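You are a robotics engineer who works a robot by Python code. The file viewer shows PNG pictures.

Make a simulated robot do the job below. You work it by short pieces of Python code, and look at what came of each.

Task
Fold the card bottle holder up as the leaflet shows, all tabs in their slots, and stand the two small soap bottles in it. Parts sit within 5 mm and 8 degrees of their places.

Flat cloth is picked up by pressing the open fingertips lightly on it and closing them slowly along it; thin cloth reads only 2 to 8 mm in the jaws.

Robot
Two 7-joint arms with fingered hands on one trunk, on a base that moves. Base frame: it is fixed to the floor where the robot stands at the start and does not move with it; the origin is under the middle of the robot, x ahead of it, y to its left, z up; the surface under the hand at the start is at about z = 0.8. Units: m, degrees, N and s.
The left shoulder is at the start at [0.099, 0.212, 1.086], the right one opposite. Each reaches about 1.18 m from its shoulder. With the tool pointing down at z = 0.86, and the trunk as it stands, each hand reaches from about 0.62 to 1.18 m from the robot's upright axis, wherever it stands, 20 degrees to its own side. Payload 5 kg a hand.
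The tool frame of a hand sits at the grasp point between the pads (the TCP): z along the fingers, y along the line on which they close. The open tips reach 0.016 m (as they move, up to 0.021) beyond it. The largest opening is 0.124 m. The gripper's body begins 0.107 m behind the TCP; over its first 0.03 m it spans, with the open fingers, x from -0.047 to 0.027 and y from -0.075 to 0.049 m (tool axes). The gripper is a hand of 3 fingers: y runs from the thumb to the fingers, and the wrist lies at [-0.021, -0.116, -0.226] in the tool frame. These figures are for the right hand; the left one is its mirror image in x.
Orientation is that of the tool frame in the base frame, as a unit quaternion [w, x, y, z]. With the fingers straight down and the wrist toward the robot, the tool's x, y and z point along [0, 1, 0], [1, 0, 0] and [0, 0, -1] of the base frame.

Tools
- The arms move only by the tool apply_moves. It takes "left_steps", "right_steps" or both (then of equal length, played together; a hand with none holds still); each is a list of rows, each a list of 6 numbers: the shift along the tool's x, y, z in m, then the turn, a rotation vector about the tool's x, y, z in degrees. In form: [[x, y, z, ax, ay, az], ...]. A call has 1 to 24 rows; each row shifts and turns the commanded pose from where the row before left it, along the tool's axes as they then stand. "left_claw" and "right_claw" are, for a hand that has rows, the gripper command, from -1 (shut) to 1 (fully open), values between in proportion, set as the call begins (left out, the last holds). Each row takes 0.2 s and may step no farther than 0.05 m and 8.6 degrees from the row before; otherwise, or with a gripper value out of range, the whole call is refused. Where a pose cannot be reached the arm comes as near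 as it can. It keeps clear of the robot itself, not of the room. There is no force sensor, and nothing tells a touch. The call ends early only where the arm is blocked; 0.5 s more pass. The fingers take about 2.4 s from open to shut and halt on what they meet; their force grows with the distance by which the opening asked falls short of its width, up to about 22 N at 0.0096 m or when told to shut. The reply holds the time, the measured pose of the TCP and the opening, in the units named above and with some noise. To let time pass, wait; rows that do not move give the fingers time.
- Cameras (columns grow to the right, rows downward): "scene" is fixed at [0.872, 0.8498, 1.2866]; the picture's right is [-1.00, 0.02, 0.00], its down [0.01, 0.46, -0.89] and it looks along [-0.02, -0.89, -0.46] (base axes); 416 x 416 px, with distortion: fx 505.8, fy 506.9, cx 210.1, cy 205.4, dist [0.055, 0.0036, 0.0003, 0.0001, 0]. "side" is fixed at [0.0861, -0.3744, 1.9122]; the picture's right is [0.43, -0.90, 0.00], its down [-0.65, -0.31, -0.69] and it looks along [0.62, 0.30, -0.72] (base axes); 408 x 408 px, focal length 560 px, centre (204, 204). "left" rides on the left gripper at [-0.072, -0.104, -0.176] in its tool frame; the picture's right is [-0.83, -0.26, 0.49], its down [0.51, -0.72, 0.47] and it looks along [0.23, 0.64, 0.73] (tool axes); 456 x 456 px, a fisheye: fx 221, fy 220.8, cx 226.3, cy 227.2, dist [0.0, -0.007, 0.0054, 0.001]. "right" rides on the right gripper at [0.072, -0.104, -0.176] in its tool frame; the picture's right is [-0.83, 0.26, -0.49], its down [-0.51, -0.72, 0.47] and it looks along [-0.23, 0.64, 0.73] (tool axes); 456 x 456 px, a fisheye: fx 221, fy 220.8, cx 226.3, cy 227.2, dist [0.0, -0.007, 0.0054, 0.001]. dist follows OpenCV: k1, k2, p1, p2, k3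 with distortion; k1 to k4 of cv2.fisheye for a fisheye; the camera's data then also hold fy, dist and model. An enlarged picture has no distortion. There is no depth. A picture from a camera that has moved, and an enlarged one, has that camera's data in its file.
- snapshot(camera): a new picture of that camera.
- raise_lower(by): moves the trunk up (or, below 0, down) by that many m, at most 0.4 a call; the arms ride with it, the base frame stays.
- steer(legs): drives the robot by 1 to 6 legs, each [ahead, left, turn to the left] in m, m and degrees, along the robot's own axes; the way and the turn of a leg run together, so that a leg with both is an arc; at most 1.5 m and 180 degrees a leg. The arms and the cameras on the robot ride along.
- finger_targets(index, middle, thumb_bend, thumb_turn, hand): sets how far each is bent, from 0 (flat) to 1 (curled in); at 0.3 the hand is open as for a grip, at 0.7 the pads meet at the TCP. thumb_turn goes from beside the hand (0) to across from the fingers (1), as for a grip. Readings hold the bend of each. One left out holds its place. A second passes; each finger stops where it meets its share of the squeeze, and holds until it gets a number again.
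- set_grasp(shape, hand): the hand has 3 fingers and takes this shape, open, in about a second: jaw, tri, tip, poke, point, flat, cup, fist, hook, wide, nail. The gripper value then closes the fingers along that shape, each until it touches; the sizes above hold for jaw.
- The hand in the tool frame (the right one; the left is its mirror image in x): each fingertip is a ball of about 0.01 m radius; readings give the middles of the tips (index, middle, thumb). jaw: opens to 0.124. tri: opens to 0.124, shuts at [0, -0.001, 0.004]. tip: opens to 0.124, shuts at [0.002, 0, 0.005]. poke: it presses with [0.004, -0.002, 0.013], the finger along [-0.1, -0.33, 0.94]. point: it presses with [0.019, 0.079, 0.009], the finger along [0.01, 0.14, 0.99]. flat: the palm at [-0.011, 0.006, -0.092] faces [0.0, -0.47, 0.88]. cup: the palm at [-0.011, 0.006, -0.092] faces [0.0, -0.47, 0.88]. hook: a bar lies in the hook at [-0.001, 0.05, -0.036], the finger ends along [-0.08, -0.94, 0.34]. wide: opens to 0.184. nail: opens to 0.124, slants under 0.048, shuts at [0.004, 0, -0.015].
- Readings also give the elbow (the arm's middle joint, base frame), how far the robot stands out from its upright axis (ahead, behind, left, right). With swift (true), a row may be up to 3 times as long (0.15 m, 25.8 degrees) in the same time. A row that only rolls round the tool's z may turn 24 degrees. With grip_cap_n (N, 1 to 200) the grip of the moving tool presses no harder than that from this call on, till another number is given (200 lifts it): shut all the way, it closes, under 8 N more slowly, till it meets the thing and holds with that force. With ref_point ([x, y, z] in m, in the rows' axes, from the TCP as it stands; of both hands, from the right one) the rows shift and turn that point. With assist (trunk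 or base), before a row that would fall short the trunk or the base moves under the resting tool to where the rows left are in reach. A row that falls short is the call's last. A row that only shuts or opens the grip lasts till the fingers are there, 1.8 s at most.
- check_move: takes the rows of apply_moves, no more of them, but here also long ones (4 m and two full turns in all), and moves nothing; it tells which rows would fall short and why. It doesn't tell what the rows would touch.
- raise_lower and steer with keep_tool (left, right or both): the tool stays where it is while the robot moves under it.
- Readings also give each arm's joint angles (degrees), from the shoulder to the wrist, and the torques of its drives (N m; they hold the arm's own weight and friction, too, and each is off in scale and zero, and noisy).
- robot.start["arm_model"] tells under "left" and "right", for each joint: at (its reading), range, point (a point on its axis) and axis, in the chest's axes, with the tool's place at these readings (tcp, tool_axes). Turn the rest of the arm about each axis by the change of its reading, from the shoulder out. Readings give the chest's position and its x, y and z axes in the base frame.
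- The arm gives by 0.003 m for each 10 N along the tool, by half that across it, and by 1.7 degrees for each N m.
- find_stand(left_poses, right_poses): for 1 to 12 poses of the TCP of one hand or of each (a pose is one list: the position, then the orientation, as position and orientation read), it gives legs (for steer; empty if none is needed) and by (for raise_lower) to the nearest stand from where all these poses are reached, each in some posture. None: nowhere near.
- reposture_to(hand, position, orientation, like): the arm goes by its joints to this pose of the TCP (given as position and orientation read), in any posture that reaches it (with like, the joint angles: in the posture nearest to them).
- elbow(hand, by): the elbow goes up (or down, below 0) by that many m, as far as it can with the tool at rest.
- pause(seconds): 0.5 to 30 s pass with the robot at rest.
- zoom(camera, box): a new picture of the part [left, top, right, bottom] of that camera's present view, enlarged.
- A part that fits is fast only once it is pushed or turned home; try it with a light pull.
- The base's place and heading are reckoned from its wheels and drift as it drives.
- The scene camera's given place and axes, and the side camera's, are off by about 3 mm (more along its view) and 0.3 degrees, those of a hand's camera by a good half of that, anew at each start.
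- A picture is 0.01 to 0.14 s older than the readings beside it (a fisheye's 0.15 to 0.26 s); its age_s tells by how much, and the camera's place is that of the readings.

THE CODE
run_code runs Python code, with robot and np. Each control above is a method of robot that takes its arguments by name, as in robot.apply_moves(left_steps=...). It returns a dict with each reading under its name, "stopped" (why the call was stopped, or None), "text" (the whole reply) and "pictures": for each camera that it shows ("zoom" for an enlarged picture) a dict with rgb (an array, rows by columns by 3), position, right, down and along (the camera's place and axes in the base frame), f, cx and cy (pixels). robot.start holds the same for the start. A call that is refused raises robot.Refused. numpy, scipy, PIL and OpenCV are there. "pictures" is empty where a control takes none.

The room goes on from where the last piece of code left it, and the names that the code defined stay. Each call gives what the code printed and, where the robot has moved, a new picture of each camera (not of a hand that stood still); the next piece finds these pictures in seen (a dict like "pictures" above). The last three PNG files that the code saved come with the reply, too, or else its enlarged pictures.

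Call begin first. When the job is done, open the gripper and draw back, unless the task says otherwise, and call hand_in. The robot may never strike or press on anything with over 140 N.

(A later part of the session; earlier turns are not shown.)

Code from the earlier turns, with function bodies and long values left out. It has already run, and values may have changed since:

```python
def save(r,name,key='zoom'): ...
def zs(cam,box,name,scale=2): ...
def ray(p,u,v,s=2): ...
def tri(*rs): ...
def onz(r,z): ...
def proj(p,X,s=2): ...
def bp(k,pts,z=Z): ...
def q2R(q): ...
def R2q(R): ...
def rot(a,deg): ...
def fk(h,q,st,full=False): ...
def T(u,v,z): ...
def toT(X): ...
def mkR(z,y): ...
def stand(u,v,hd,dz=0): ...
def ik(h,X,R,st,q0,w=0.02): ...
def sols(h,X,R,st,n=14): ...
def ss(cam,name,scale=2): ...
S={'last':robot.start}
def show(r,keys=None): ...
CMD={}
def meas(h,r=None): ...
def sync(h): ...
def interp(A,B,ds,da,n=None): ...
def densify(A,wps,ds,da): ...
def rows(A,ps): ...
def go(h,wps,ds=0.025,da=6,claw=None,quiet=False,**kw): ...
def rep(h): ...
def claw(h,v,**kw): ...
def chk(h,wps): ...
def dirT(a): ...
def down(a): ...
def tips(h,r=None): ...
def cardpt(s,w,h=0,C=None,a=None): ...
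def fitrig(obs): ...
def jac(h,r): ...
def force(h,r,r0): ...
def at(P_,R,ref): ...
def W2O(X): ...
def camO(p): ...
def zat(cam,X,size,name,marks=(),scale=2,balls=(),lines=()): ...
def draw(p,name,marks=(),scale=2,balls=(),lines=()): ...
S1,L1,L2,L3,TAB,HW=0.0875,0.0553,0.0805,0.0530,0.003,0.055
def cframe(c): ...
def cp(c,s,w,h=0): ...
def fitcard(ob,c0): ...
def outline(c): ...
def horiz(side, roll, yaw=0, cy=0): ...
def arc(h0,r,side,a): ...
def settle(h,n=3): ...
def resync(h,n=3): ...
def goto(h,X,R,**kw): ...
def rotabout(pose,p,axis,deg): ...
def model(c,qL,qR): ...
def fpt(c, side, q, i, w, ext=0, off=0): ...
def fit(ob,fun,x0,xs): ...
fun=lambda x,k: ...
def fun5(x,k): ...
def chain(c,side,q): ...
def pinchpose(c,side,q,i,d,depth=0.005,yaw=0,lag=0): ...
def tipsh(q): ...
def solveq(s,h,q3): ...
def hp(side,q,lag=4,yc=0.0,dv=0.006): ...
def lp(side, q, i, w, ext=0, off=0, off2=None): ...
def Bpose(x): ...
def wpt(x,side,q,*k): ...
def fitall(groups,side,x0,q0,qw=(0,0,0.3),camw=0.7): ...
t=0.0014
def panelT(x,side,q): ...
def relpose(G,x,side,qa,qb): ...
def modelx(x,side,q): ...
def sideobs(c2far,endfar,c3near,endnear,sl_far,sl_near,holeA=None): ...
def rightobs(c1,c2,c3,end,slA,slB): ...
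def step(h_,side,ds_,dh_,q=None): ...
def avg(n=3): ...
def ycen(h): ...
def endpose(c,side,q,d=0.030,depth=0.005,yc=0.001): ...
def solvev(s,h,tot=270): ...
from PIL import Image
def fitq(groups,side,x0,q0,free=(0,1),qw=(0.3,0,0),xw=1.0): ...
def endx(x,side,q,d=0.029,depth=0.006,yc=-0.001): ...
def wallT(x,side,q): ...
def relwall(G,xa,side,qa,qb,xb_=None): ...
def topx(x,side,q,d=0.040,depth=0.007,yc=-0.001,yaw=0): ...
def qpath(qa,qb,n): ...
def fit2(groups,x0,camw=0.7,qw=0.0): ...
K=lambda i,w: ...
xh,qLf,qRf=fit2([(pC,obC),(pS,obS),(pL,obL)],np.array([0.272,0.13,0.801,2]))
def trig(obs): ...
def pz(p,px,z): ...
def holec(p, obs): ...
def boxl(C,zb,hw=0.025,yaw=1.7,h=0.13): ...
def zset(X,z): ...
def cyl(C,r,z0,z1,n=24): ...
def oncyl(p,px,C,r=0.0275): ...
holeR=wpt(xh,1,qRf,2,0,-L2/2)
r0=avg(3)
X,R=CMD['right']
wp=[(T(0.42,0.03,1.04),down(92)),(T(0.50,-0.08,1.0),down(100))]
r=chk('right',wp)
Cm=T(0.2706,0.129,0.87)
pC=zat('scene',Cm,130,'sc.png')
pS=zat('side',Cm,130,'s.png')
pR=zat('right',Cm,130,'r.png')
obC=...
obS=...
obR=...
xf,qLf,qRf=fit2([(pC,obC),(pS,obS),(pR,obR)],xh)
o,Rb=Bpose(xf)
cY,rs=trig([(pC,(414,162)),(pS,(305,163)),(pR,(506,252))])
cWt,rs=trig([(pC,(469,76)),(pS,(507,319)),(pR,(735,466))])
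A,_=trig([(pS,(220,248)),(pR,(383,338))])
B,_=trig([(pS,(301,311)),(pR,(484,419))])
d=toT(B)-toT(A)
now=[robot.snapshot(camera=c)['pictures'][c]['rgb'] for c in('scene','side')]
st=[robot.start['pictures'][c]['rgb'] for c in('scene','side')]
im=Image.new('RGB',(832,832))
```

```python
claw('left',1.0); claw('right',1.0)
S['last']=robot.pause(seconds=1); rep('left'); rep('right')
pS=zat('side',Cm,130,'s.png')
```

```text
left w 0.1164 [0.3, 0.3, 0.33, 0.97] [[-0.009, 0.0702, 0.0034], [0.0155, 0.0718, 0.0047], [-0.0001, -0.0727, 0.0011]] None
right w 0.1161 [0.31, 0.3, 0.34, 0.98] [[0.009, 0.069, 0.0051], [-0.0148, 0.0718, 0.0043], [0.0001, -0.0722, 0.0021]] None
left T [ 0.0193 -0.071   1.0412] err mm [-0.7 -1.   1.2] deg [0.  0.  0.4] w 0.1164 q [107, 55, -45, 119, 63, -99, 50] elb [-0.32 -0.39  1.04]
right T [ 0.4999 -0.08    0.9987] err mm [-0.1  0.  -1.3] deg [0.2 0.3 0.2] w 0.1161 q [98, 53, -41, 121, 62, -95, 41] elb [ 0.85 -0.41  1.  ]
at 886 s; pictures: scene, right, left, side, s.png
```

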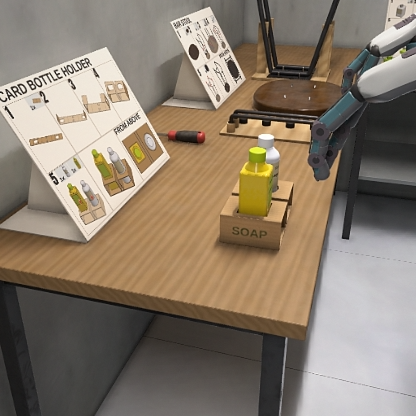

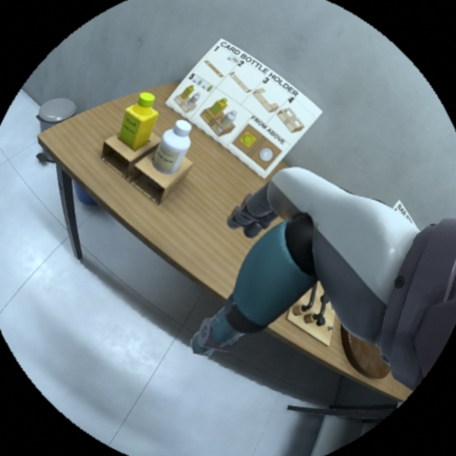

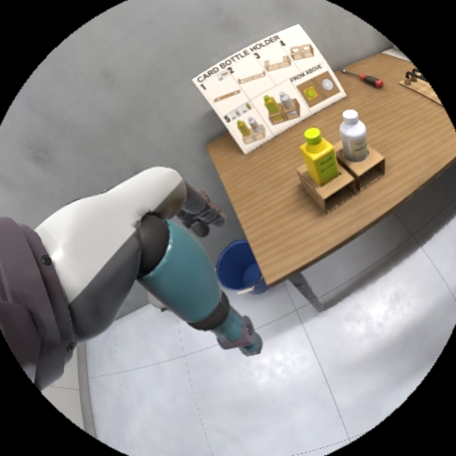

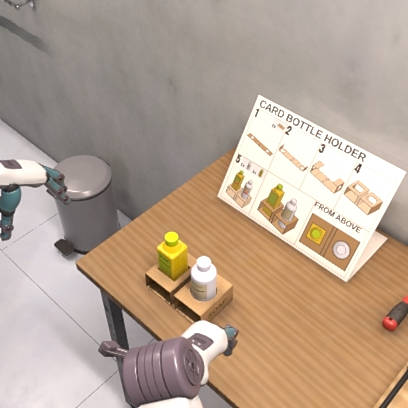

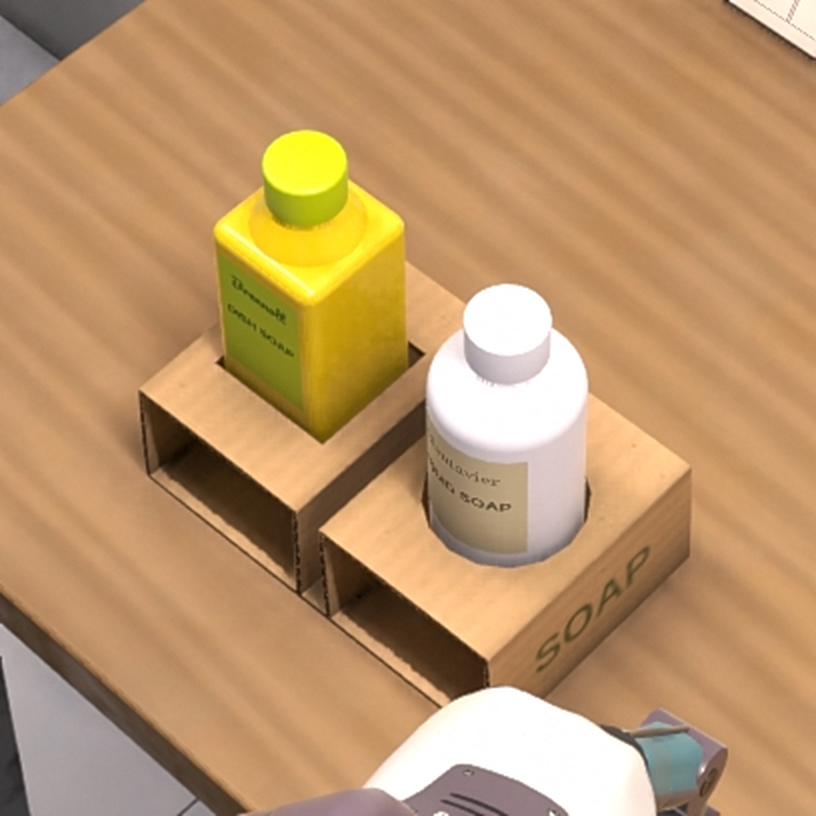

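Request:
hand_in()

```text
Handed in.
```

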